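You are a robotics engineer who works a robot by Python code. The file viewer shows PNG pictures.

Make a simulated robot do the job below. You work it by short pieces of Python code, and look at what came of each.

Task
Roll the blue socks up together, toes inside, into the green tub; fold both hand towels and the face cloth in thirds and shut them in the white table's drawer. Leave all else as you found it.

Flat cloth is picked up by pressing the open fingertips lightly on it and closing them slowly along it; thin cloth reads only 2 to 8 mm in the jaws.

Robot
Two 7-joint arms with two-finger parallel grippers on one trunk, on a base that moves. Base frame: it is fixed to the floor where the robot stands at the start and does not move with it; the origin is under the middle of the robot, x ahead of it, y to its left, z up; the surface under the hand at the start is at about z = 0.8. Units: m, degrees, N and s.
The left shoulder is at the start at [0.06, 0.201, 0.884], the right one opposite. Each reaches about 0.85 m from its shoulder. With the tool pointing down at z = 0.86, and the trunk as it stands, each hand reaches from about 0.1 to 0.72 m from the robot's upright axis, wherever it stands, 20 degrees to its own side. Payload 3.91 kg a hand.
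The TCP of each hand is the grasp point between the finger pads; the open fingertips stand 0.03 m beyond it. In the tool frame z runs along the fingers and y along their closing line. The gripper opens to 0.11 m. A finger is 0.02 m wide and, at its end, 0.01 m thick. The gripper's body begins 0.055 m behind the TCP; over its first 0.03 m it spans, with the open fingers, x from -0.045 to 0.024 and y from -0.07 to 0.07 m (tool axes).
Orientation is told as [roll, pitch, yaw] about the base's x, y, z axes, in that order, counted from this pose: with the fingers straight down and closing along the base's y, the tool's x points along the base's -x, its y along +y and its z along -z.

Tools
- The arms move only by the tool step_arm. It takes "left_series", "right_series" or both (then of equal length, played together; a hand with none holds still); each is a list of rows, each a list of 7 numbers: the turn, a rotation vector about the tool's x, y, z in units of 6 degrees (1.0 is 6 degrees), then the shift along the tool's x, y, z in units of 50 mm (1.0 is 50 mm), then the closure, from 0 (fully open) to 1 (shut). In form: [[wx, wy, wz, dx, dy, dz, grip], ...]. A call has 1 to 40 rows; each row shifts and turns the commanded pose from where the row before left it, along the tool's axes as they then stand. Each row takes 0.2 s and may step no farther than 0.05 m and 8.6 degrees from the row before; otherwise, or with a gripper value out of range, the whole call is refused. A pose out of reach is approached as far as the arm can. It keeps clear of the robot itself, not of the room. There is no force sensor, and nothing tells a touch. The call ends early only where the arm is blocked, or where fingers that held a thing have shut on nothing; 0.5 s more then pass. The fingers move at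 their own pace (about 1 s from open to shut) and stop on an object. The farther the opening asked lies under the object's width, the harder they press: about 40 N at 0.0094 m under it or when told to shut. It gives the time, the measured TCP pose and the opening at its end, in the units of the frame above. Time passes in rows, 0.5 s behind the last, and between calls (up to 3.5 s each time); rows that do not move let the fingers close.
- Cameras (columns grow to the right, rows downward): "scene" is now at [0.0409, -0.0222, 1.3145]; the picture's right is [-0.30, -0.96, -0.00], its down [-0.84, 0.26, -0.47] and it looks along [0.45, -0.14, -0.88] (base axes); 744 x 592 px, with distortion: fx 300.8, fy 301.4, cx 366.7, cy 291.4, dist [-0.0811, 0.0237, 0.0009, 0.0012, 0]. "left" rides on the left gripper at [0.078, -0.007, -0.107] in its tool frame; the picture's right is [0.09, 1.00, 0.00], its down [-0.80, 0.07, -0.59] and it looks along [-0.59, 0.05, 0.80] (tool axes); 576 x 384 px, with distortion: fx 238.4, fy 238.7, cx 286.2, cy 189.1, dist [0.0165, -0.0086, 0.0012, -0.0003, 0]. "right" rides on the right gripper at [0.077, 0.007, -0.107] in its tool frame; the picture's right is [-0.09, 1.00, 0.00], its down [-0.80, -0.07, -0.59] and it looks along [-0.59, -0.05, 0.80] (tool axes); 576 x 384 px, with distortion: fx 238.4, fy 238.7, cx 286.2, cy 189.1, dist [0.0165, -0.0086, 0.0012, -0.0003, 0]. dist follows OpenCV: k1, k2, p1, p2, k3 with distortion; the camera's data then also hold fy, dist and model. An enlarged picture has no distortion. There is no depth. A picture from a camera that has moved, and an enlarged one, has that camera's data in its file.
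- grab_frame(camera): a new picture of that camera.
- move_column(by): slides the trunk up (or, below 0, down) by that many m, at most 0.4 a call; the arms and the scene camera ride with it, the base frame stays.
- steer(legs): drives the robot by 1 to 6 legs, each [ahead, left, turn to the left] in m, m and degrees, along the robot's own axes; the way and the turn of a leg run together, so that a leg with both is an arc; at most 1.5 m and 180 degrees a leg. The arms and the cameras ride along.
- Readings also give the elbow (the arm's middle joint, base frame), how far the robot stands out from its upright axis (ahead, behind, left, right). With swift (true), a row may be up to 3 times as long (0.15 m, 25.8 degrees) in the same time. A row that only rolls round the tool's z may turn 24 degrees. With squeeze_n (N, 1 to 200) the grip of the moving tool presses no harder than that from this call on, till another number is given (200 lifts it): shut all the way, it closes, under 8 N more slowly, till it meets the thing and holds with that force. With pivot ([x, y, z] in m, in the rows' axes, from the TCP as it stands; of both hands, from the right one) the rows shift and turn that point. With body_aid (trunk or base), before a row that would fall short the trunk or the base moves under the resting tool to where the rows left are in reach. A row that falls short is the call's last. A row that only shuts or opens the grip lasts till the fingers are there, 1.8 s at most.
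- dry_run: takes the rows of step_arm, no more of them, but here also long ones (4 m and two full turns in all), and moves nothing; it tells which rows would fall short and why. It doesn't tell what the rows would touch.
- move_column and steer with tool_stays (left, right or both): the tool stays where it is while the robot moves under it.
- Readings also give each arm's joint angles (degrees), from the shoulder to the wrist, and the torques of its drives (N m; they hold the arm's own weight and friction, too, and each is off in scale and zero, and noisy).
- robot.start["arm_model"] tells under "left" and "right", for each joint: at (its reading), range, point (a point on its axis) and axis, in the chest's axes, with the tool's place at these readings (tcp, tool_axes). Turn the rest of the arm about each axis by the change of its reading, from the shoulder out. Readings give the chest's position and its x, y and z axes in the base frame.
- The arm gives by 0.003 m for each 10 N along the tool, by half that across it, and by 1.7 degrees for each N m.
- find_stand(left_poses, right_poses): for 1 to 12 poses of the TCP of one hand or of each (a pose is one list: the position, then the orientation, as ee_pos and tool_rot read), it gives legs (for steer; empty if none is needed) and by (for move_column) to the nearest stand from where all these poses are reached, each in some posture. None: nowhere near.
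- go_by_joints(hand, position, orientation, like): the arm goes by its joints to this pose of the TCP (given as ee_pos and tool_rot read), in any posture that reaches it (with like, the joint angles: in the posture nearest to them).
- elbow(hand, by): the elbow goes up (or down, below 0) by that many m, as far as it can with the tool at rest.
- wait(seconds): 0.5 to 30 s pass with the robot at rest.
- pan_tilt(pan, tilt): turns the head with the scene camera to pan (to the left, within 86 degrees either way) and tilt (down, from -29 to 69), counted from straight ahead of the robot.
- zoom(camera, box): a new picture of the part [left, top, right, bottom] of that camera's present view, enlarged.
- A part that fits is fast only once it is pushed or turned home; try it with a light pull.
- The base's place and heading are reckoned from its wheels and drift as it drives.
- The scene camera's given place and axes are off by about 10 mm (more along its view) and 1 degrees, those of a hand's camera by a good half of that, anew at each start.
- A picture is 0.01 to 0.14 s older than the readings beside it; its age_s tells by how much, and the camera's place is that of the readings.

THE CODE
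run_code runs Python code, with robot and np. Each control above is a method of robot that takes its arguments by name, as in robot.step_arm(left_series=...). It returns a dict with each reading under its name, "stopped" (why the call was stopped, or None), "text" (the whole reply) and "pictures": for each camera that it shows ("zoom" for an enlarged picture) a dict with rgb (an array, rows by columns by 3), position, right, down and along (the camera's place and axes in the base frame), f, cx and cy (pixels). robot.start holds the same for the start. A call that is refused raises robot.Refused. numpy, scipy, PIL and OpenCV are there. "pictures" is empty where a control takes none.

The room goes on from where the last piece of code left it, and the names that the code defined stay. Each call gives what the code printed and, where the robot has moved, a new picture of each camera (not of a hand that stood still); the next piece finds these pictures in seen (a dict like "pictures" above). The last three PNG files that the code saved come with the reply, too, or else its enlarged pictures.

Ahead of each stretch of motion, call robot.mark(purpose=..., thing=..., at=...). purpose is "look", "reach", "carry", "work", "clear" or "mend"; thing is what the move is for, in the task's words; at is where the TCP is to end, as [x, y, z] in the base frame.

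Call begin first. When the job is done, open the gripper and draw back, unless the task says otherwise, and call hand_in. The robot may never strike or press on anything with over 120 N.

Request:
begin()

```text
The code runs in /workdir/runs/start0.
time_s: 0.0
left_ee_pos: [0.5378, 0.0546, 0.9368]
left_tool_rot: [0.1, 0.0, 0.1]
left_opening: 0.11
left_joint angles: [-24.8, 40.9, 1.2, 60.7, -18.8, 87.6, 28.1]
left_joint torques: [-4.02, -13.52, 1.41, -5.99, -0.04, -0.06, -0.15]
left_elbow: [0.261, 0.202, 1.156]
right_ee_pos: [0.3559, -0.3474, 0.8923]
right_tool_rot: [0.0, 0.0, 0.1]
right_opening: 0.11
right_joint angles: [11.8, 0.2, -0.3, 106.0, -20.8, 70.6, -5.8]
right_joint torques: [-2.19, -7.26, 2.02, -4.85, 0.04, 0.06, -0.07]
right_elbow: [0.061, -0.318, 1.201]
trunk travel left (down, up): [-0.328, 0.262]
robot x, y, heading: [0.0023, 0.0021, 0.1]
stands out: [0.59, 0.29, 0.29, 0.42]
chest position: [0.0015, -0.0006, 0.8837]
chest axes: [[1.0, 0.0, -0.0017], [0.0, 1.0, 0.0007], [0.0017, -0.0007, 1.0]]
head pan, tilt: [-17.2, 61.7]
at 0 s; pictures: scene, right, left
```

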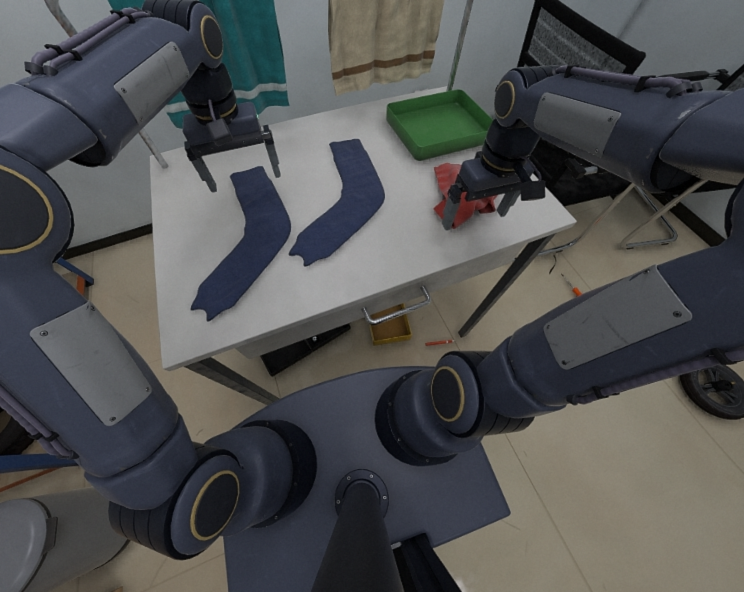

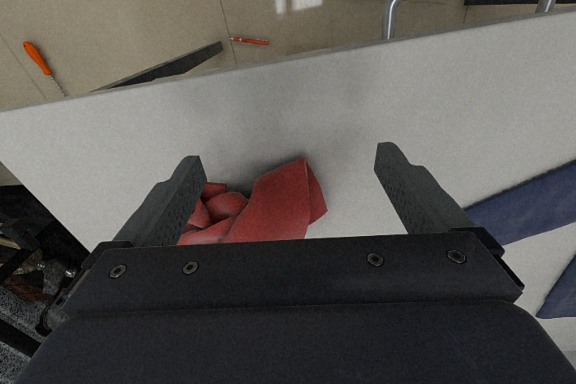

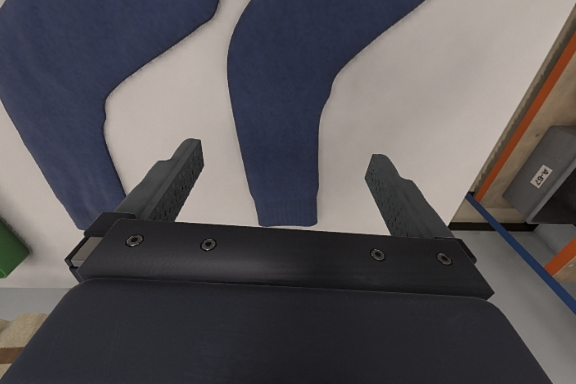

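```python
import json
s=robot.start
print({k:(v if k not in('pictures',) else list(v.keys())) for k,v in s.items()})
p=s['pictures']['scene']
print({k:v for k,v in p.items() if k!='rgb'})
r=robot.zoom(camera='scene',box=[130,60,430,330])
r=robot.zoom(camera='scene',box=[330,0,600,260])
r=robot.zoom(camera='scene',box=[100,0,400,200])
```

```text
{'stopped': None, 'text': 'time_s: 0.0\nleft_ee_pos: [0.5378, 0.0546, 0.9368]\nleft_tool_rot: [0.1, 0.0, 0.1]\nleft_opening: 0.11\nleft_joint angles: [-24.8, 40.9, 1.2, 60.7, -18.8, 87.6, 28.1]\nleft_joint torques: [-4.02, -13.52, 1.41, -5.99, -0.04, -0.06, -0.15]\nleft_elbow: [0.261, 0.202, 1.156]\nright_ee_pos: [0.3559, -0.3474, 0.8923]\nright_tool_rot: [0.0, 0.0, 0.1]\nright_opening: 0.11\nright_joint angles: [11.8, 0.2, -0.3, 106.0, -20.8, 70.6, -5.8]\nright_joint torques: [-2.19, -7.26, 2.02, -4.85, 0.04, 0.06, -0.07]\nright_elbow: [0.061, -0.318, 1.201]\ntrunk travel left (down, up): [-0.328, 0.262]\nrobot x, y, heading: [0.0023, 0.0021, 0.1]\nstands out: [0.59, 0.29, 0.29, 0.42]\nchest position: [0.0015, -0.0006, 0.8837]\nchest axes: [[1.0, 0.0, -0.0017], [0.0, 1.0, 0.0007], [0.0017, -0.0007, 1.0]]\nhead pan, tilt: [-17.2, 61.7]', 'time_s': 0.0, 'left_ee_pos': [0.5378, 0.0546, 0.9368], 'left_tool_rot': [0.1, 0.0, 0.1], 'left_opening': 0.11, 'left_joint angles': [-24.8, 40.9, 1.2, 60.7, -18.8, 87.6, 28.1], 'left_joint torques': [-4.02, -13.52, 1.41, -5.99, -0.04, -0.06, -0.15], 'left_elbow': [0.261, 0.202, 1.156], 'right_ee_pos': [0.3559, -0.3474, 0.8923], 'right_tool_rot': [0.0, 0.0, 0.1], 'right_opening': 0.11, 'right_joint angles': [11.8, 0.2, -0.3, 106.0, -20.8, 70.6, -5.8], 'right_joint torques': [-2.19, -7.26, 2.02, -4.85, 0.04, 0.06, -0.07], 'right_elbow': [0.061, -0.318, 1.201], 'trunk travel left (down, up)': [-0.328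, 0.262], 'robot x, y, heading': [0.0023, 0.0021, 0.1], 'stands out': [0.59, 0.29, 0.29, 0.42], 'chest position': [0.0015, -0.0006, 0.8837], 'chest axes': [[1.0, 0.0, -0.0017], [0.0, 1.0, 0.0007], [0.0017, -0.0007, 1.0]], 'head pan, tilt': [-17.2, 61.7], 'pictures': ['scene', 'right', 'left'], 'arm_model': {'left': {'at': [-24.82, 40.88, 1.18, 60.66, -18.83, 87.57, 28.13], 'range': [[-129.0, 129.0], [-84.0, 118.0], [-147.0, 147.0], [2.0, 152.0], [-164.0, 164.0], [-115.0, 115.0], [-172.0, 172.0]], 'point': [[0.0588, 0.1467, -0.151], [0.0585, 0.202, 0.0002], [0.1186, 0.2022, 0.0819], [0.2588, 0.2026, 0.2724], [0.3468, 0.1557, 0.2685], [0.5339, 0.056, 0.2601], [0.5341, 0.0559, 0.1901]], 'axis': [[-0.0016, 0.3436, 0.9391], [0.4202, 0.8524, -0.3111], [-0.5927, -0.0018, -0.8055], [0.4343, 0.8415, -0.3214], [-0.8818, 0.4701, 0.0394], [0.4705, 0.8824, 0.0012], [-0.0032, 0.0003, 1.0]], 'slides': [False, False, False, False, False, False, False], 'tcp': [0.5346, 0.0559, 0.0551], 'tool_axes': [[-1.0, -0.0011, -0.0032], [-0.0011, 1.0, -0.0003], [0.0032, -0.0003, -1.0]]}, 'right': {'at': [11.82, 0.17, -0.27, 105.97, -20.81, 70.63, -5.76], 'range': [[-129.0, 129.0], [-84.0, 118.0], [-147.0, 147.0], [2.0, 152.0], [-164.0, 164.0], [-115.0, 115.0], [-172.0, 172.0]], 'point': [[0.0588, -0.1457, -0.1508], [0.0585, -0.2008, 0.0005], [0.0586, -0.2356, 0.0957], [0.059, -0.3167, 0.318], [0.1528, -0.3261, 0.2852], [0.3522, -0.346, 0.2155], [0.3524, -0.346, 0.1455]], 'axis': [[0.0016, 0.3423, -0.9396], [0.2043, 0.9197, 0.3353], [0.0014, -0.3428, 0.9394], [0.2089, 0.9188, 0.335], [0.9398, -0.0939, -0.3285], [0.0993, 0.9951, -0.0005], [0.0032, -0.0008, -1.0]], 'slides': [False, False, False, False, False, False, False], 'tcp': [0.3528, -0.3462, 0.0105], 'tool_axes': [[-1.0, -0.001, -0.0032], [-0.001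, 1.0, -0.0008], [0.0032, -0.0008, -1.0]]}}}
{'position': array([ 0.0409, -0.0222,  1.3145]), 'right': array([-2.956e-01, -9.553e-01, -2.000e-04]), 'down': array([-0.8418,  0.2605, -0.4728]), 'along': array([ 0.4517, -0.1396, -0.8812]), 'f': 300.8, 'cx': 366.7, 'cy': 291.4, 'fy': 301.4, 'dist': array([-0.0811,  0.0237,  0.0009,  0.0012,  0.    ]), 'model': 'radial', 'age_s': 0.014}
at 0 s; pictures: 002_zoom.png, 003_zoom.png, 004_zoom.png
```

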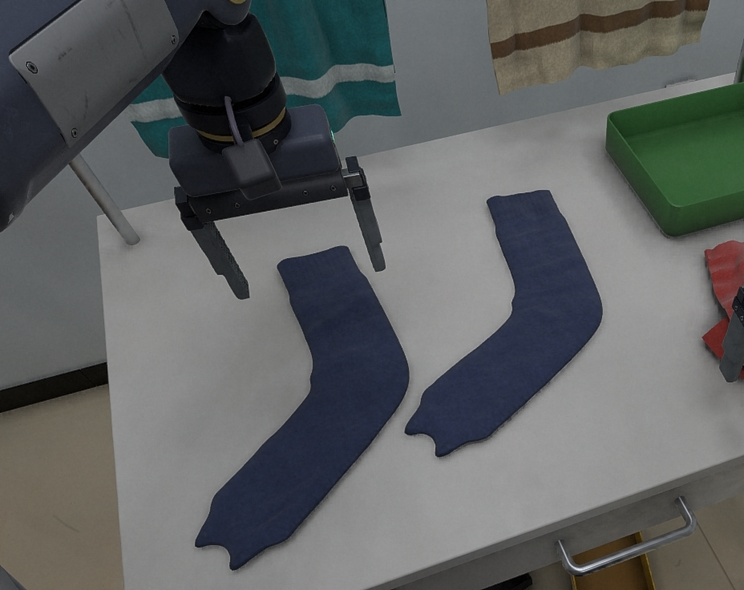

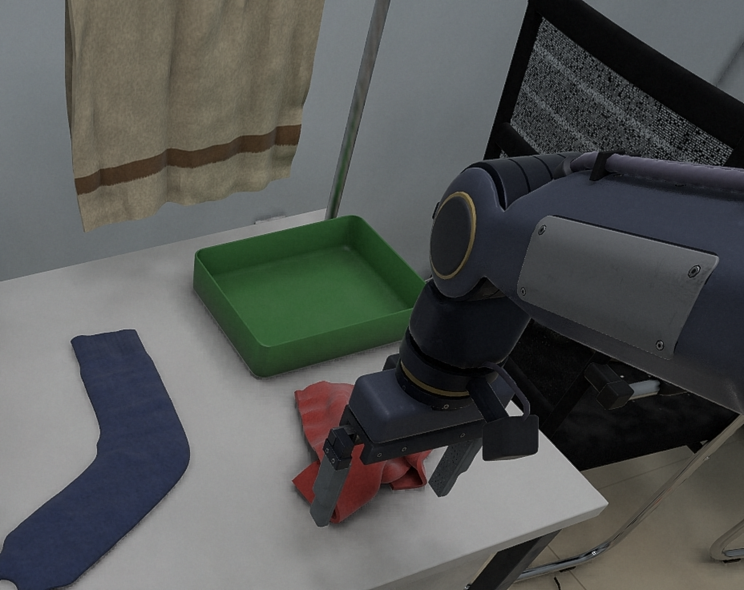

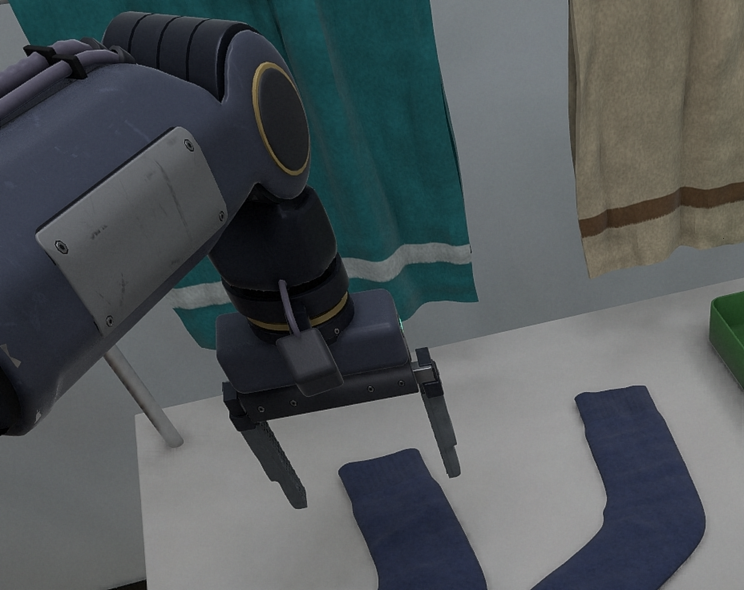

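```python
import cv2, os
from PIL import Image, ImageDraw
from scipy.spatial.transform import Rotation as Rot
np.set_printoptions(precision=4,suppress=True)
def ray(p,u,v):
    K=np.array([[p['f'],0,p['cx']],[0,p.get('fy',p['f']),p['cy']],[0,0,1.]])
    d=p.get('dist',None)
    d=np.zeros(5) if d is None else np.array(d,float)
    xy=cv2.undistortPointsIter(np.array([[[u,v]]],float),K,d,None,None,(cv2.TERM_CRITERIA_COUNT|cv2.TERM_CRITERIA_EPS,50,1e-9))[0,0]
    r=np.array(p['right'])*xy[0]+np.array(p['down'])*xy[1]+np.array(p['along'])
    return np.array(p['position']),r/np.linalg.norm(r)
def onz(p,u,v,z):
    o,r=ray(p,u,v); return o+r*(z-o[2])/r[2]
def proj(p,X):
    X=np.atleast_2d(np.array(X,float))-np.array(p['position'])
    c=np.stack([X@np.array(p['right']),X@np.array(p['down']),X@np.array(p['along'])],1)
    x=c[:,0]/c[:,2];y=c[:,1]/c[:,2]
    d=p.get('dist',None)
    if d is not None:
        k1,k2,p1,p2,k3=d; r2=x*x+y*y; s=1+k1*r2+k2*r2*r2+k3*r2**3
        x,y=x*s+2*p1*x*y+p2*(r2+2*x*x), y*s+p1*(r2+2*y*y)+2*p2*x*y
    return np.stack([p['f']*x+p['cx'],p.get('fy',p['f'])*y+p['cy']],1)
def tri(*obs):
    A=np.zeros((3,3));b=np.zeros(3);rs=[]
    for p,u,v in obs:
        o,r=ray(p,u,v);M=np.eye(3)-np.outer(r,r);A+=M;b+=M@o;rs.append((o,M))
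    X=np.linalg.solve(A,b)
    return X,[round(float(np.linalg.norm(M@(X-o))),4) for o,M in rs]
S0=dict(robot.start['pictures'])
robot.mark(purpose='look',thing='hand towels on the rail',at=[0.5378,0.0546,0.9368])
r=robot.pan_tilt(pan=-12,tilt=22)
print(r['text'])
```

```text
time_s: 1.5
left_ee_pos: [0.5378, 0.0542, 0.9371]
left_tool_rot: [0.1, 0.1, 0.1]
left_opening: 0.11
left_joint angles: [-24.9, 41.0, 1.2, 60.5, -18.8, 87.7, 28.1]
left_joint torques: [-4.07, -13.55, 1.45, -5.98, -0.02, -0.06, -0.14]
left_elbow: [0.261, 0.201, 1.156]
right_ee_pos: [0.3558, -0.3477, 0.8924]
right_tool_rot: [0.1, 0.1, 0.1]
right_opening: 0.11
right_joint angles: [11.9, 0.2, -0.3, 105.9, -20.8, 70.7, -5.9]
right_joint torques: [-2.17, -7.25, 2.01, -4.91, 0.05, 0.07, -0.06]
right_elbow: [0.061, -0.318, 1.201]
trunk travel left (down, up): [-0.328, 0.262]
robot x, y, heading: [0.0023, 0.0021, 0.1]
stands out: [0.59, 0.29, 0.29, 0.42]
chest position: [0.0015, -0.0006, 0.8837]
chest axes: [[1.0, 0.0, -0.0017], [0.0, 1.0, 0.0007], [0.0017, -0.0007, 1.0]]
head pan, tilt: [-12.0, 22.1]
at 1 s; pictures: scene
```

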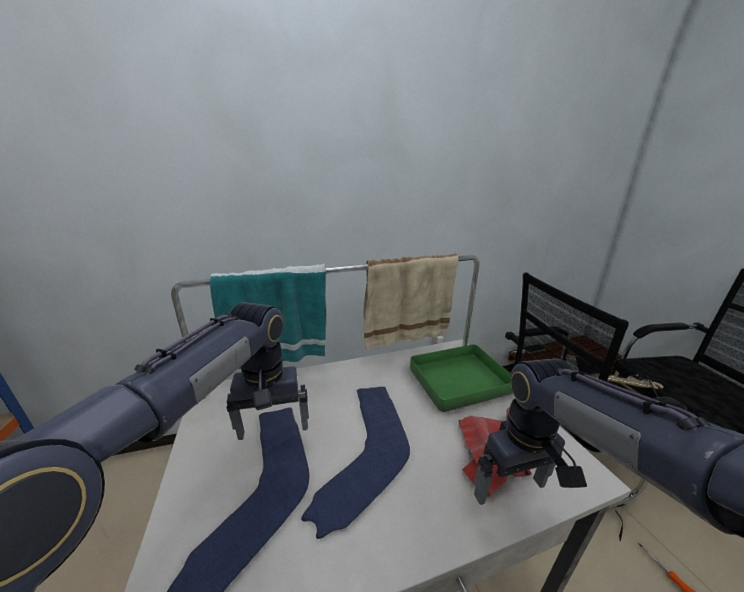

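```python
S1=seen['scene']
print({k:v for k,v in S1.items() if k!='rgb'})
Z1=robot.zoom(camera='scene',box=[160,230,340,380])['pictures']['zoom']
Z2=robot.zoom(camera='scene',box=[340,230,520,380])['pictures']['zoom']
Z3=robot.zoom(camera='scene',box=[400,330,640,530])['pictures']['zoom']
print({k:v for k,v in Z1.items() if k!='rgb'})
p=S0['scene']
for n,(u,v) in dict(fl=(164,370),fr=(577,222),bl=(150,156),lcuff=(247,171),ltoe=(202,314),rcuff=(345,141),rtoe=(298,259)).items():
    print(n,onz(p,u,v,0.8))
```

```text
{'position': array([ 0.0768, -0.0232,  1.3788]), 'right': array([-0.2083, -0.9781, -0.0003]), 'down': array([-0.3694,  0.079 , -0.9259]), 'along': array([ 0.9056, -0.1927, -0.3778]), 'f': 300.8, 'cx': 366.7, 'cy': 291.4, 'fy': 301.4, 'dist': array([-0.0811,  0.0237,  0.0009,  0.0012,  0.    ]), 'model': 'radial', 'age_s': 0.043}
{'position': array([ 0.0768, -0.0232,  1.3788]), 'right': array([-0.2083, -0.9781, -0.0003]), 'down': array([-0.3694,  0.079 , -0.9259]), 'along': array([ 0.9056, -0.1927, -0.3778]), 'f': 1136.5, 'cx': 830.4, 'cy': 241.9, 'age_s': 0.043}
fl [0.2607 0.2847 0.8   ]
fr [ 0.3351 -0.6223  0.8   ]
bl [0.8847 0.3415 0.8   ]
lcuff [0.7286 0.0858 0.8   ]
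ltoe [0.3512 0.2118 0.8   ]
rcuff [ 0.7666 -0.1844  0.8   ]
rtoe [0.4195 0.0099 0.8   ]
at 1 s; pictures: 007_zoom.png, 008_zoom.png, 009_zoom.png
```

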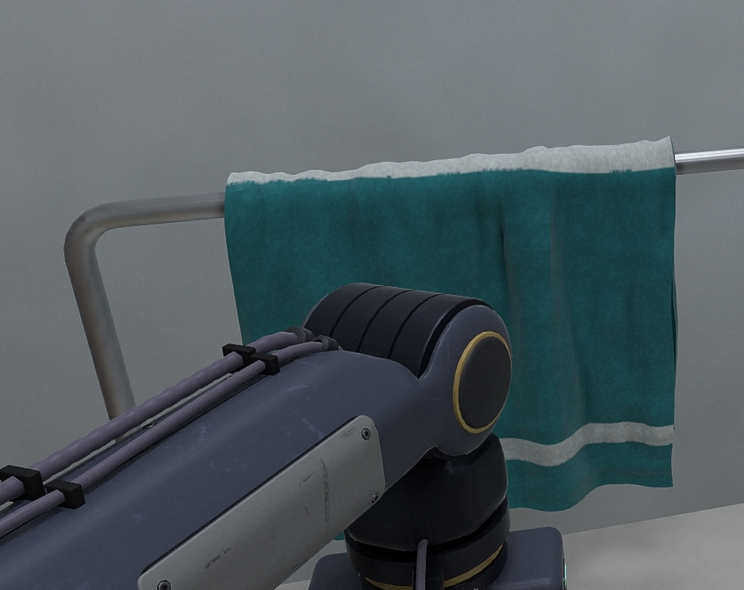

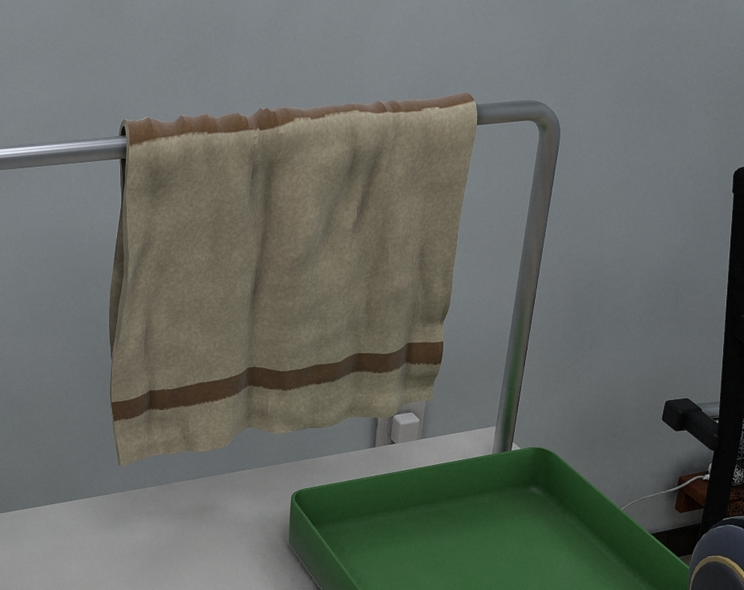

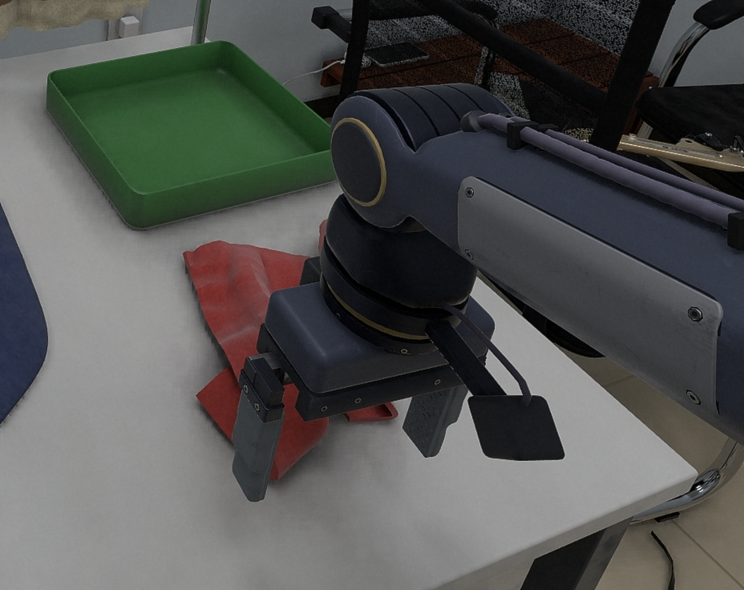

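```python
def up(p,box,k,name):
    im=Image.fromarray(p['rgb']).crop(box).resize(((box[2]-box[0])*k,(box[3]-box[1])*k),Image.BICUBIC); im.save(name)
def ortho(p,z,x0=0.15,x1=1.05,y0=-0.75,y1=0.45,res=0.001):
    xs=np.arange(x1,x0,-res);ys=np.arange(y1,y0,-res)
    X,Y=np.meshgrid(xs,ys,indexing='ij')
    P=np.stack([X.ravel(),Y.ravel(),np.full(X.size,z)],1)
    uv=proj(p,P).astype(np.float32)
    c=(P-p['position'])
    dep=c@p['along']; rad=np.hypot(c@p['right'],c@p['down'])/np.maximum(dep,1e-6)
    uv[(dep<=0)|(rad>2.0)]=-10
    uv=uv.reshape(X.shape+(2,))
    return cv2.remap(p['rgb'],uv[...,0],uv[...,1],cv2.INTER_CUBIC)
def grid(img,x1,y1,res,step=0.05,name=None):
    im=Image.fromarray(img).convert('RGB');d=ImageDraw.Draw(im,'RGBA');W,H=im.size
    x=np.floor(x1/step)*step
    while (x1-x)/res<H:
        v=(x1-x)/res;d.line([(0,v),(W,v)],fill=(255,255,0,70));d.text((2,v),'%.2f'%x,fill=(255,255,0,255));x-=step
    y=np.floor(y1/step)*step
    while (y1-y)/res<W:
        u=(y1-y)/res;d.line([(u,0),(u,H)],fill=(255,255,0,70));d.text((u+1,2),'%.2f'%y,fill=(255,255,0,255));y-=step
    if name: im.save(name)
    return im
def top(p,z,box,res,name,step=0.05):
    return grid(ortho(p,z,*box,res=res),box[1],box[3],res,step,name)
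L0=S0['left'];R0=S0['right'];P0=S0['scene']
print(tri((L0,316,225),(P0,231,175),(S1,260,414)))
print(tri((L0,259,226),(P0,262,166),(S1,291,408)))
print(tri((L0,333,82),(P0,245,235)))
print(tri((L0,107,97),(P0,341,194)))
top(P0,0.8,(0.15,1.05,-0.75,0.45),0.001,'a.png')
top(S1,0.8,(0.15,1.05,-0.75,0.45),0.001,'b.png')
top(L0,0.8,(0.15,1.05,-0.75,0.45),0.001,'c.png')
```

```text
(array([0.6247, 0.1015, 0.8753]), [0.0078, 0.0035, 0.0046])
(array([0.6282, 0.0368, 0.8778]), [0.0008, 0.0015, 0.0013])
(array([0.5057, 0.1015, 0.8129]), [0.0056, 0.0056])
(array([ 0.5394, -0.1119,  0.8243]), [0.008, 0.008])
at 1 s; pictures: a.png, b.png, c.png
```

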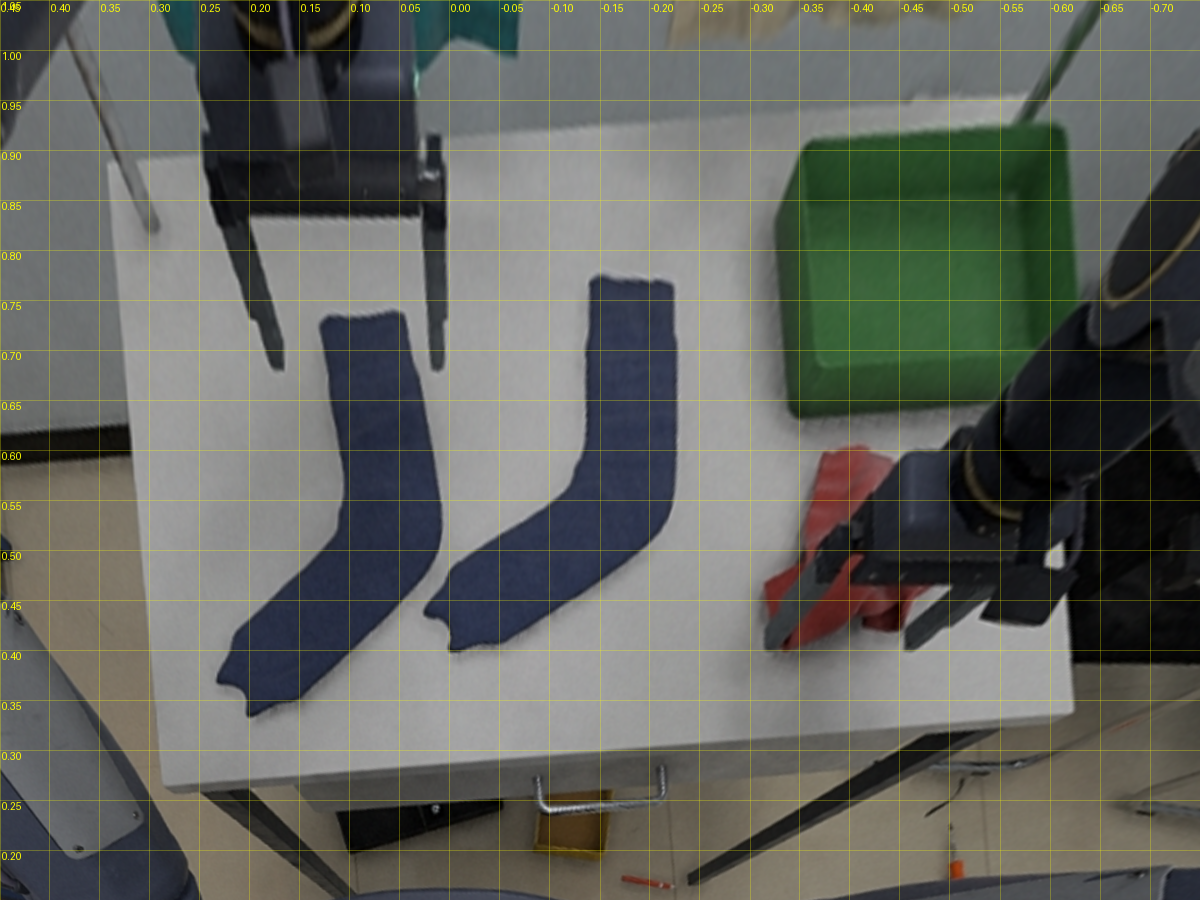

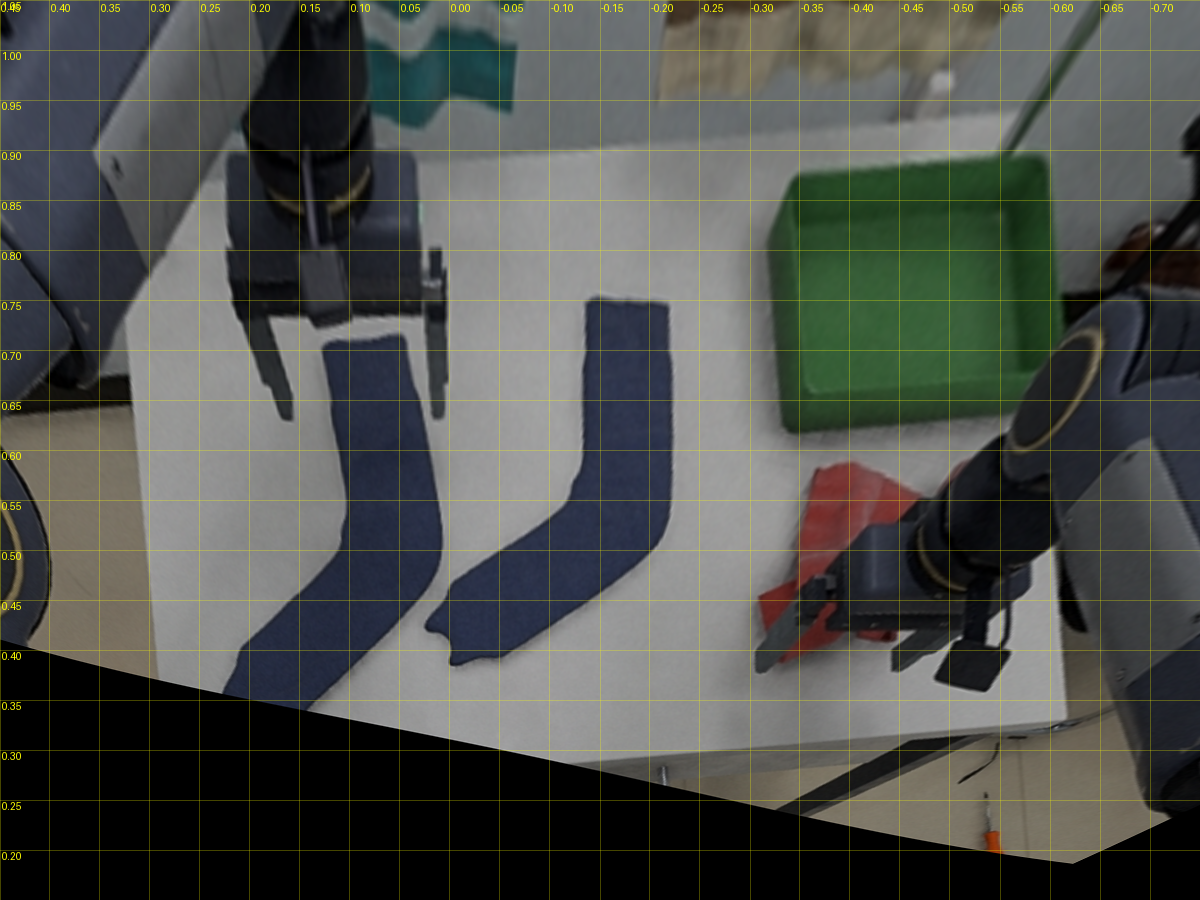

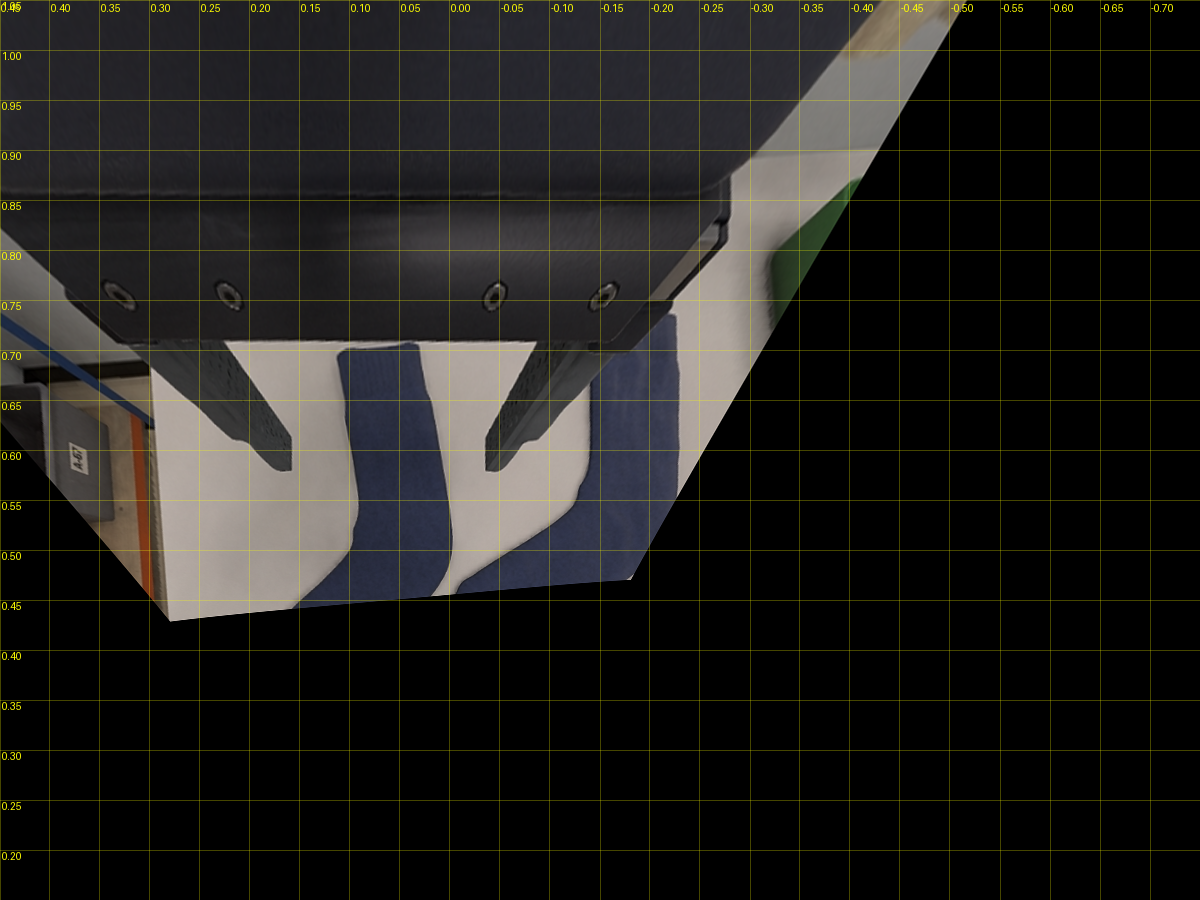

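```python
import time,glob
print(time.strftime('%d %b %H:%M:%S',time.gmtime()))
print(os.listdir('.'))
im=Image.open('002_zoom.png');print(im.info)
Z4=robot.zoom(camera='scene',box=[200,370,440,560])['pictures']['zoom']
ZL=robot.zoom(camera='left',box=[0,0,576,384])['pictures']['zoom']
ZR=robot.zoom(camera='right',box=[0,0,576,384])['pictures']['zoom']
for z in (Z4,ZL,ZR): print({k:v for k,v in z.items() if k!='rgb'},z['rgb'].shape)
```

```text
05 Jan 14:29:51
['now.json', '.link', '.new', 'a.png', '.mark', 'c.png', '.shown', 'printed.txt', 'pics', 'b.png']
Traceback (most recent call last):
  File "code5", line 5, in <module>
    im=Image.open('002_zoom.png');print(im.info)
FileNotFoundError: [Errno 2] No such file or directory: '002_zoom.png'
at 1 s; pictures: none, as the robot has not moved
```

```python
print(sorted(os.listdir('pics')))
im=Image.open('pics/002_zoom.png');print(im.info)
Z4=robot.zoom(camera='scene',box=[200,370,440,560])['pictures']['zoom']
ZL=robot.zoom(camera='left',box=[0,0,576,384])['pictures']['zoom']
ZR=robot.zoom(camera='right',box=[0,0,576,384])['pictures']['zoom']
for z in (Z4,ZL,ZR): print({k:v for k,v in z.items() if k!='rgb'},z['rgb'].shape)
```

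```text
['000_left.json', '000_left.png', '000_right.json', '000_right.png', '000_scene.json', '000_scene.png', '001_left.json', '001_left.png', '001_right.json', '001_right.png', '001_scene.json', '001_scene.png', '002_zoom.json', '002_zoom.png', '003_zoom.json', '003_zoom.png', '004_zoom.json', '004_zoom.png', '006_left.json', '006_left.png', '006_right.json', '006_right.png', '006_scene.json', '006_scene.png', '007_zoom.json', '007_zoom.png', '008_zoom.json', '008_zoom.png', '009_zoom.json', '009_zoom.png']
{}
{'position': array([ 0.0768, -0.0232,  1.3788]), 'right': array([-0.2083, -0.9781, -0.0003]), 'down': array([-0.3694,  0.079 , -0.9259]), 'along': array([ 0.9056, -0.1927, -0.3778]), 'f': 856.6, 'cx': 516.5, 'cy': -225.0, 'age_s': 0.043} (590, 744, 3)
{'position': array([0.4595, 0.0484, 1.0442]), 'right': array([-0.0898,  0.9959,  0.0021]), 'down': array([0.8014, 0.0709, 0.594 ]), 'along': array([ 0.5914,  0.055 , -0.8045]), 'f': 237.1, 'cx': 285.6, 'cy': 190.0, 'age_s': 0.02} (384, 576, 3)
{'position': array([ 0.2797, -0.3421,  1.0001]), 'right': array([0.0864, 0.9962, 0.0014]), 'down': array([ 0.8016, -0.0705,  0.5937]), 'along': array([ 0.5915, -0.0502, -0.8048]), 'f': 237.1, 'cx': 285.6, 'cy': 190.0, 'age_s': 0.045} (384, 576, 3)
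at 1 s; pictures: 010_zoom.png, 011_zoom.png, 012_zoom.png
```

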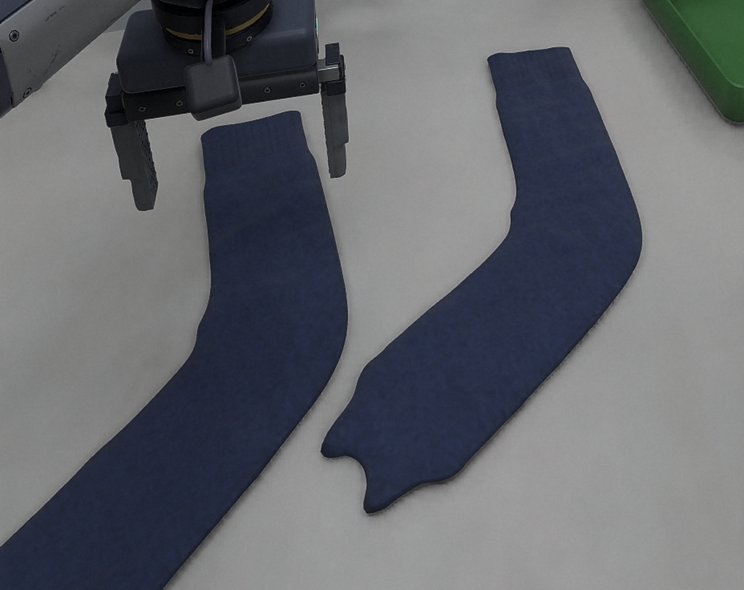

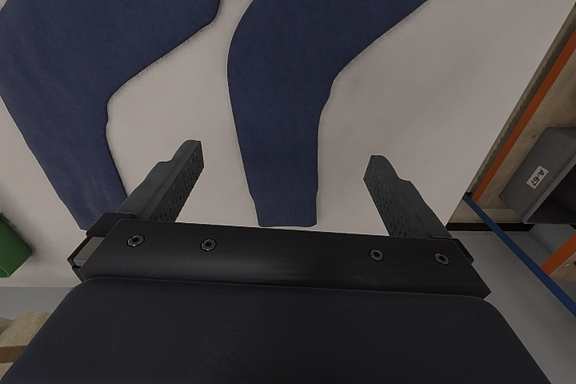

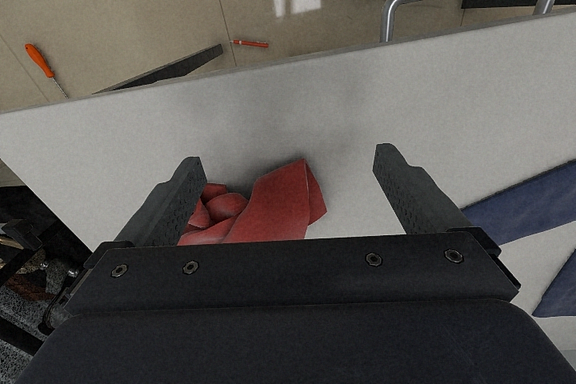

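```python
def loadp(n):
    j=json.load(open('pics/%s.json'%n)); j={k:(np.array(v) if isinstance(v,list) else v) for k,v in j.items()}
    j['rgb']=np.array(Image.open('pics/%s.png'%n).convert('RGB')); return j
Z002=loadp('002_zoom');Z003=loadp('003_zoom');Z004=loadp('004_zoom')
print({k:v for k,v in Z002.items() if k!='rgb'})
R_DOWN=np.diag([-1.,1,-1])
def Rof(rpy): return Rot.from_euler('xyz',rpy,degrees=True).as_matrix()@R_DOWN
def rpyof(R): return Rot.from_matrix(R@R_DOWN.T).as_euler('xyz',degrees=True)
pl=np.array([0.5378,0.0544,0.937]);Rl=Rof([0.1,0.05,0.1]);pr=np.array([0.3558,-0.3476,0.8924]);Rr=Rof([0.05,0.05,0.1])
for nm,z,pp,RR in(('L',ZL,pl,Rl),('R',ZR,pr,Rr),('002',Z002,pl,Rl),('010',Z4,pl,Rl),('003',Z003,pr,Rr),('009',Z3,pr,Rr)):
    print(nm,proj(z,[pp+RR@np.array([0.01,s*y,0.03]) for s in(-1,1) for y in (0.055,0.065)]).round(1).tolist())
a=robot.zoom(camera='left',box=[160,110,416,230])['pictures']['zoom']
b=robot.zoom(camera='right',box=[160,110,416,230])['pictures']['zoom']
ZLf,ZRf=a,b
for nm,z,pp,RR in(('L',a,pl,Rl),('R',b,pr,Rr)):
    print(nm,proj(z,[pp+RR@np.array([0.01,s*y,0.03]) for s in(-1,1) for y in (0.055,0.065)]).round(1).tolist())
```

```text
{'position': array([ 0.0409, -0.0222,  1.3145]), 'right': array([-0.2956, -0.9553, -0.0002]), 'down': array([-0.8418,  0.2605, -0.4728]), 'along': array([ 0.4517, -0.1396, -0.8812]), 'f': 613.8, 'cx': 565.0, 'cy': 507.9, 'age_s': 0.014}
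L [[197.3, 141.6], [181.0, 140.3], [369.3, 155.4], [384.3, 156.6]]
R [[200.8, 152.1], [185.7, 153.3], [373.8, 138.0], [390.2, 136.6]]
002 [[389.7, 282.5], [400.3, 280.2], [269.8, 307.6], [258.6, 310.0]]
010 [[346.0, 175.2], [360.9, 172.7], [175.2, 203.6], [159.0, 206.3]]
003 [[443.7, 503.9], [453.2, 501.5], [336.2, 531.4], [326.2, 534.0]]
009 [[433.7, 454.9], [447.4, 451.5], [275.5, 493.9], [260.4, 497.6]]
L [[83.2, 125.2], [46.1, 122.2], [473.8, 156.4], [507.9, 159.2]]
R [[91.1, 148.9], [56.8, 151.7], [484.1, 116.9], [521.3, 113.8]]
at 1 s; pictures: 013_zoom.png, 014_zoom.png
```

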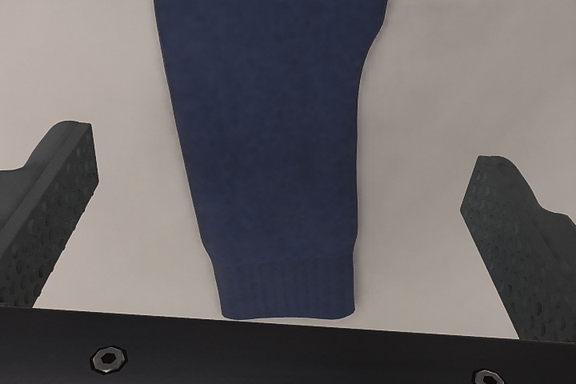

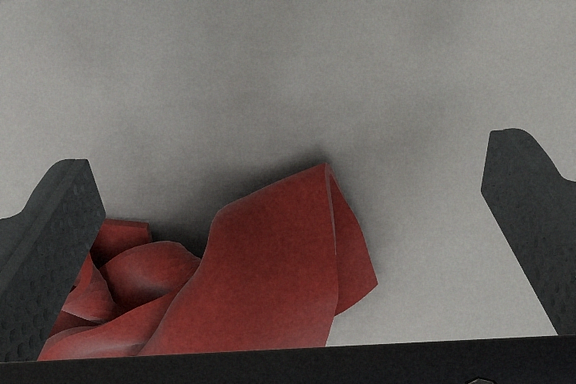

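```python
Za=robot.zoom(camera='scene',box=[210,370,334,468])['pictures']['zoom']
Zb=robot.zoom(camera='scene',box=[450,425,574,523])['pictures']['zoom']
A=Image.fromarray(Z002['rgb']).crop((200,220,420,320)).resize((880,400),Image.BICUBIC)
B=Image.fromarray(Z003['rgb']).crop((270,440,490,540)).resize((880,400),Image.BICUBIC)
C=Image.new('RGB',(880,800));C.paste(A,(0,0));C.paste(B,(0,400));C.save('a.png')
Image.fromarray(Za['rgb']).save('b.png');Image.fromarray(Zb['rgb']).save('c.png')
```

```text
at 1 s; pictures: a.png, b.png, c.png
```

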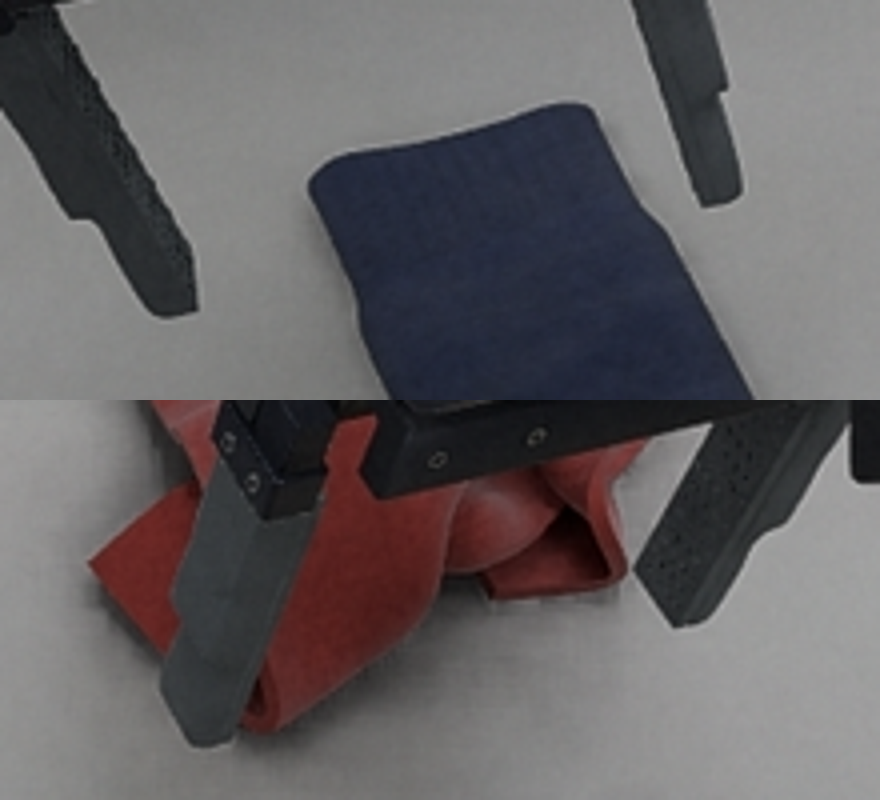

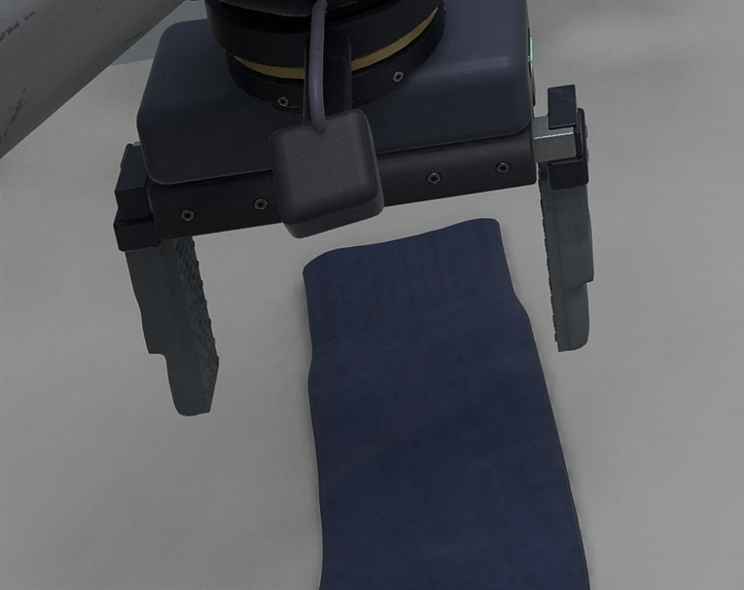

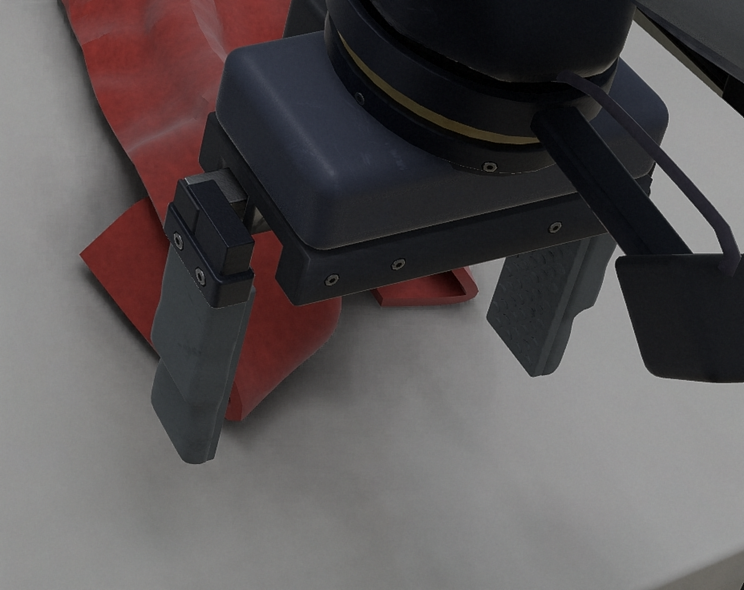

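```python
from scipy.optimize import least_squares
def corr(p,c):
    q=dict(p);M=np.stack([p['right'],p['down'],p['along']],1)
    U,_,Vt=np.linalg.svd(M);M=U@Vt
    q['position']=np.array(p['position'])+M@c[:3]
    M2=M@Rot.from_rotvec(c[3:6]).as_matrix()
    q['right'],q['down'],q['along']=M2.T
    return q
def ft(pp,RR,x,s): return pp+RR@np.array([x,s*0.055,0.03])
known=[('L',ZLf,ft(pl,Rl,.01,-1),(91,123)),('L',ZLf,ft(pl,Rl,-.01,-1),(98,181)),('L',ZLf,ft(pl,Rl,.01,1),(478,156)),('L',ZLf,ft(pl,Rl,-.01,1),(460,209)),
('R',ZRf,ft(pr,Rr,.01,-1),(88,159)),('R',ZRf,ft(pr,Rr,-.01,-1),(105,217)),('R',ZRf,ft(pr,Rr,.01,1),(491,130)),('R',ZRf,ft(pr,Rr,-.01,1),(481,191)),
('S',Z002,ft(pl,Rl,.01,1),(200+198/4,220+310/4)),('S',Z002,ft(pl,Rl,.01,-1),(200+703/4,220+207/4)),
('S',Z003,ft(pr,Rr,.01,1),(270+236/4,440+341/4)),('S',Z003,ft(pr,Rr,.01,-1),(270+674/4,440+227/4)),('S',Z003,ft(pr,Rr,-.01,-1),(270+635/4,440+172/4)),
('S',Za,ft(pl,Rl,.01,1),(210,411)),('S',Za,ft(pl,Rl,-.01,1),(219,361)),('S',Za,ft(pl,Rl,.01,-1),(559,351)),
('S',Zb,ft(pr,Rr,.01,1),(214,459)),('S',Zb,ft(pr,Rr,.01,-1),(532,376)),('S',Zb,ft(pr,Rr,-.01,-1),(486,317))]
feats={
'lcL':[('S',Z002,(200+311/4,220+178/4)),('S',Za,(303,267)),('L',ZLf,(353,315))],
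'lcR':[('S',Z002,(200+590/4,220+106/4)),('S',Za,(497,220)),('L',ZLf,(223,317))],
'lnL':[('S',Z002,(200+358/4,220+300/4)),('S',Za,(311,350)),('L',ZLf,(354,250))],
'lnR':[('S',Z002,(200+652/4,220+216/4)),('S',Za,(519,300)),('L',ZLf,(208,253))],
'rcR':[('S',Z002,(550,191)),('S',Z4,(569,48)),('L',ZL,(83,229))],
'rcL':[('S',Z002,(487,200)),('S',Z4,(487,57))],
'rtA':[('S',Z002,(405,432)),('S',Z4,(321,453))],
'rtB':[('S',Z002,(439,456)),('S',Z4,(368,513))],
'redc':[('S',Z003,(270+89/4,440+163/4)),('S',Zb,(80,254)),('R',ZRf,(378,284))],
'redd':[('S',Z003,(270+272/4,440+333/4)),('S',Zb,(241,421)),('R',ZRf,(326,164))],
'rede':[('S',Z003,(270+494/4,440+198/4)),('S',Zb,(383,306)),('R',ZRf,(148,224))],
'pen1':[('S',P0,(454,342)),('R',ZR,(232,42))],'pen2':[('S',P0,(426,344)),('R',ZR,(268,45))],
'fr':[('S',Z003,(607,504)),('S',Z3,(697,472))],
}
names=list(feats)
X0=np.array([tri(*[(p,*uv) for _,p,uv in feats[n]])[0] for n in names])
def res(x):
    C={'S':x[:6],'L':x[6:12],'R':x[12:18]};zt=x[18];X=x[19:].reshape(-1,3);o=[]
    for c,p,P,uv in known: o+=list((proj(corr(p,C[c]),P)[0]-uv)/p['f']/0.003*(0.5 if c!='S' else 1.5))
    for n,P in zip(names,X):
        for c,p,uv in feats[n]: o+=list((proj(corr(p,C[c]),P)[0]-uv)/p['f']/0.003)
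        if n[0] in 'l' or n[:2] in('rc','rt'): o.append((P[2]-zt-0.004)/0.002)
        if n=='fr': o.append((P[2]-zt)/0.001)
        if n[:3]=='pen': o.append((P[2]-0.005)/0.005)
    o+=list(C['S']/[.01,.01,.02,.017,.017,.017])+list(C['L']/[.005,.005,.008,.01,.01,.01])+list(C['R']/[.005,.005,.008,.01,.01,.01])
    return np.array(o)
sol=least_squares(res,np.r_[np.zeros(18),0.8,X0.ravel()])
x=sol.x;print(x[:6],x[6:12],x[12:18],x[18],sol.cost);print(dict(zip(names,x[19:].reshape(-1,3).round(4).tolist())))
print(res(x).round(1))
cov=np.linalg.inv(sol.jac.T@sol.jac);print(np.sqrt(np.diag(cov))[:19])
CAL={'scene':x[:6],'left':x[6:12],'right':x[12:18]}
```

```text
[ 0.0032 -0.0015  0.0126 -0.0084  0.0106 -0.0007] [-0.0005  0.0009 -0.0014 -0.0017 -0.0068 -0.001 ] [ 0.0008 -0.0033  0.0039  0.0028 -0.0052 -0.0061] 0.7970221762724885 11.266015996236689
{'lcL': [0.6991, 0.1121, 0.8012], 'lcR': [0.7083, 0.0298, 0.8011], 'lnL': [0.6475, 0.1039, 0.8012], 'lnR': [0.6572, 0.0199, 0.801], 'rcR': [0.7387, -0.2289, 0.8002], 'rcL': [0.742, -0.1481, 0.8011], 'rtA': [0.4236, 0.0142, 0.8012], 'rtB': [0.3865, -0.0117, 0.8012], 'redc': [0.4484, -0.313, 0.807], 'redd': [0.3826, -0.3346, 0.8083], 'rede': [0.4104, -0.4137, 0.801], 'pen1': [0.3358, -0.5442, 0.0043], 'pen2': [0.3577, -0.4175, 0.0061], 'fr': [0.3306, -0.6238, 0.797]}
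[-0.  -0.3  0.4  0.8  0.  -0.9 -0.4  0.5 -0.3 -0.   0.7  0.3 -0.2 -0.5
 -0.1  0.4  0.8  0.1 -0.9  0.4  0.7  0.   0.6  0.6 -0.3 -1.  -0.5 -0.1
 -0.2  0.  -1.6  0.1  1.4 -0.2  0.2  0.4 -0.2 -0.4  0.   0.6  0.3 -0.8
  0.2 -0.1  0.1  0.3 -0.  -0.1 -0.4  0.1 -0.2  0.  -0.  -0.  -0.   0.7
 -0.1  0.3  0.1 -0.  -0.  -0.1  0.2 -0.   0.1  0.  -0.4 -0.  -0.3 -0.4
 -0.2 -0.1 -0.4 -0.1  0.4  0.1 -0.4  0.   0.2  0.6 -0.1 -0.4  0.1  0.
  0.6  0.  -0.3  0.1 -0.   0.2  0.  -0.1  0.   0.   0.3 -0.2 -0.4 -0.5
 -0.  -0.3  0.1  0.3  0.  -0.1  0.   0.1 -0.5 -0.8 -0.2 -0.5 -0.1  0.1
  0.9 -0.   0.5  0.2  0.3 -0.1 -0.2  0.1 -0.   0.3 -0.1  0.6 -0.5  0.6
 -0.  -0.1  0.2 -0.2 -0.2 -0.7 -0.1  0.2 -0.7  0.5  0.3 -0.5 -0.6]
[0.0014 0.0015 0.0006 0.0023 0.0021 0.0008 0.0012 0.0012 0.0012 0.0058
 0.0055 0.0047 0.001  0.0008 0.0012 0.004  0.0055 0.0053 0.0034]
at 1 s; pictures: none, as the robot has not moved
```

```python
ZT=0.797
def cs(p): return corr(p,CAL['scene'])
def cl(p): return corr(p,CAL['left'])
def cr(p): return corr(p,CAL['right'])
top(cs(P0),ZT+0.003,(0.15,1.05,-0.75,0.45),0.001,'a.png')
c=cs(Z002)
pL=onz(c,133,241,ZT);print('left post',pL,'bl corner',onz(c,97,216,ZT))
FL=onz(cs(P0),163.5,368,ZT);FR=np.array([0.3306,-0.6238,ZT]);print(FL,FR,np.linalg.norm(FL-FR))
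ey=(FL-FR);ey/=np.linalg.norm(ey);ex=np.array([ey[1],-ey[0],0]);print(ex,np.degrees(np.arctan2(ex[1],ex[0])))
def onplane(p,u,v,P,n):
    o,r=ray(p,u,v);return o+r*((P-o)@n)/(r@n)
for nm,z,pts in(('teal',Z1,[(228,176),(672,138),(672,487),(95,222),(225,204),(676,161)]),('beige',Z2,[(123,122),(473,95),(119,464),(433,399),(545,115),(502,450),(120,148)])):
    for uv in pts: print(nm,uv,onplane(cs(z),*uv,pL,ex))
print(tri((cs(Z2),119,464),(cs(Z003),84,232)),tri((cs(Z2),433,399),(cs(Z003),291,177)),tri((cs(Z1),672,487),(cs(Z004),478,301)))
print('handle',tri((cs(Z002),578,572),(cr(ZR),552,0)),)
for uv in[(196,254),(355,216),(262,378),(425,290)]: print(uv,onz(cs(Z003),*uv,ZT+0.05),onz(cs(Z003),*uv,ZT))
```

```text
left post [0.7972 0.2744 0.797 ] bl corner [0.8571 0.3169 0.797 ]
[0.2613 0.2689 0.797 ] [ 0.3306 -0.6238  0.797 ] 0.8953816043029147
[0.997  0.0774 0.    ] 4.437459105019193
teal (228, 176) [0.8041 0.1852 1.1446]
teal (672, 138) [ 0.8251 -0.0852  1.1449]
teal (672, 487) [ 0.824  -0.0715  0.8683]
teal (95, 222) [0.7982 0.261  1.1231]
teal (225, 204) [0.8037 0.1901 1.127 ]
teal (676, 161) [ 0.8252 -0.0871  1.1285]
beige (123, 122) [ 0.8338 -0.1971  1.1449]
beige (473, 95) [ 0.855  -0.4714  1.1428]
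beige (119, 464) [ 0.8336 -0.1953  0.8687]
beige (433, 399) [ 0.8549 -0.4694  0.8807]
beige (545, 115) [ 0.8602 -0.5379  1.1218]
beige (502, 450) [ 0.8608 -0.5456  0.8165]
beige (120, 148) [ 0.8336 -0.195   1.1264]
(array([ 0.8136, -0.1905,  0.8823]), [0.0003, 0.0003]) (array([ 0.8317, -0.4567,  0.8956]), [0.0005, 0.0005]) (array([ 0.7912, -0.0694,  0.8909]), [0.0002, 0.0002])
handle (array([ 0.2762, -0.1117,  0.7219]), [0.0128, 0.0128])
(196, 254) [ 0.7929 -0.3242  0.847 ] [ 0.8745 -0.3566  0.797 ]
(355, 216) [ 0.8135 -0.5506  0.847 ] [ 0.8973 -0.6078  0.797 ]
(262, 378) [ 0.5601 -0.3173  0.847 ] [ 0.6162 -0.349   0.797 ]
(425, 290) [ 0.6471 -0.561   0.847 ] [ 0.7127 -0.6194  0.797 ]
at 1 s; pictures: a.png
```

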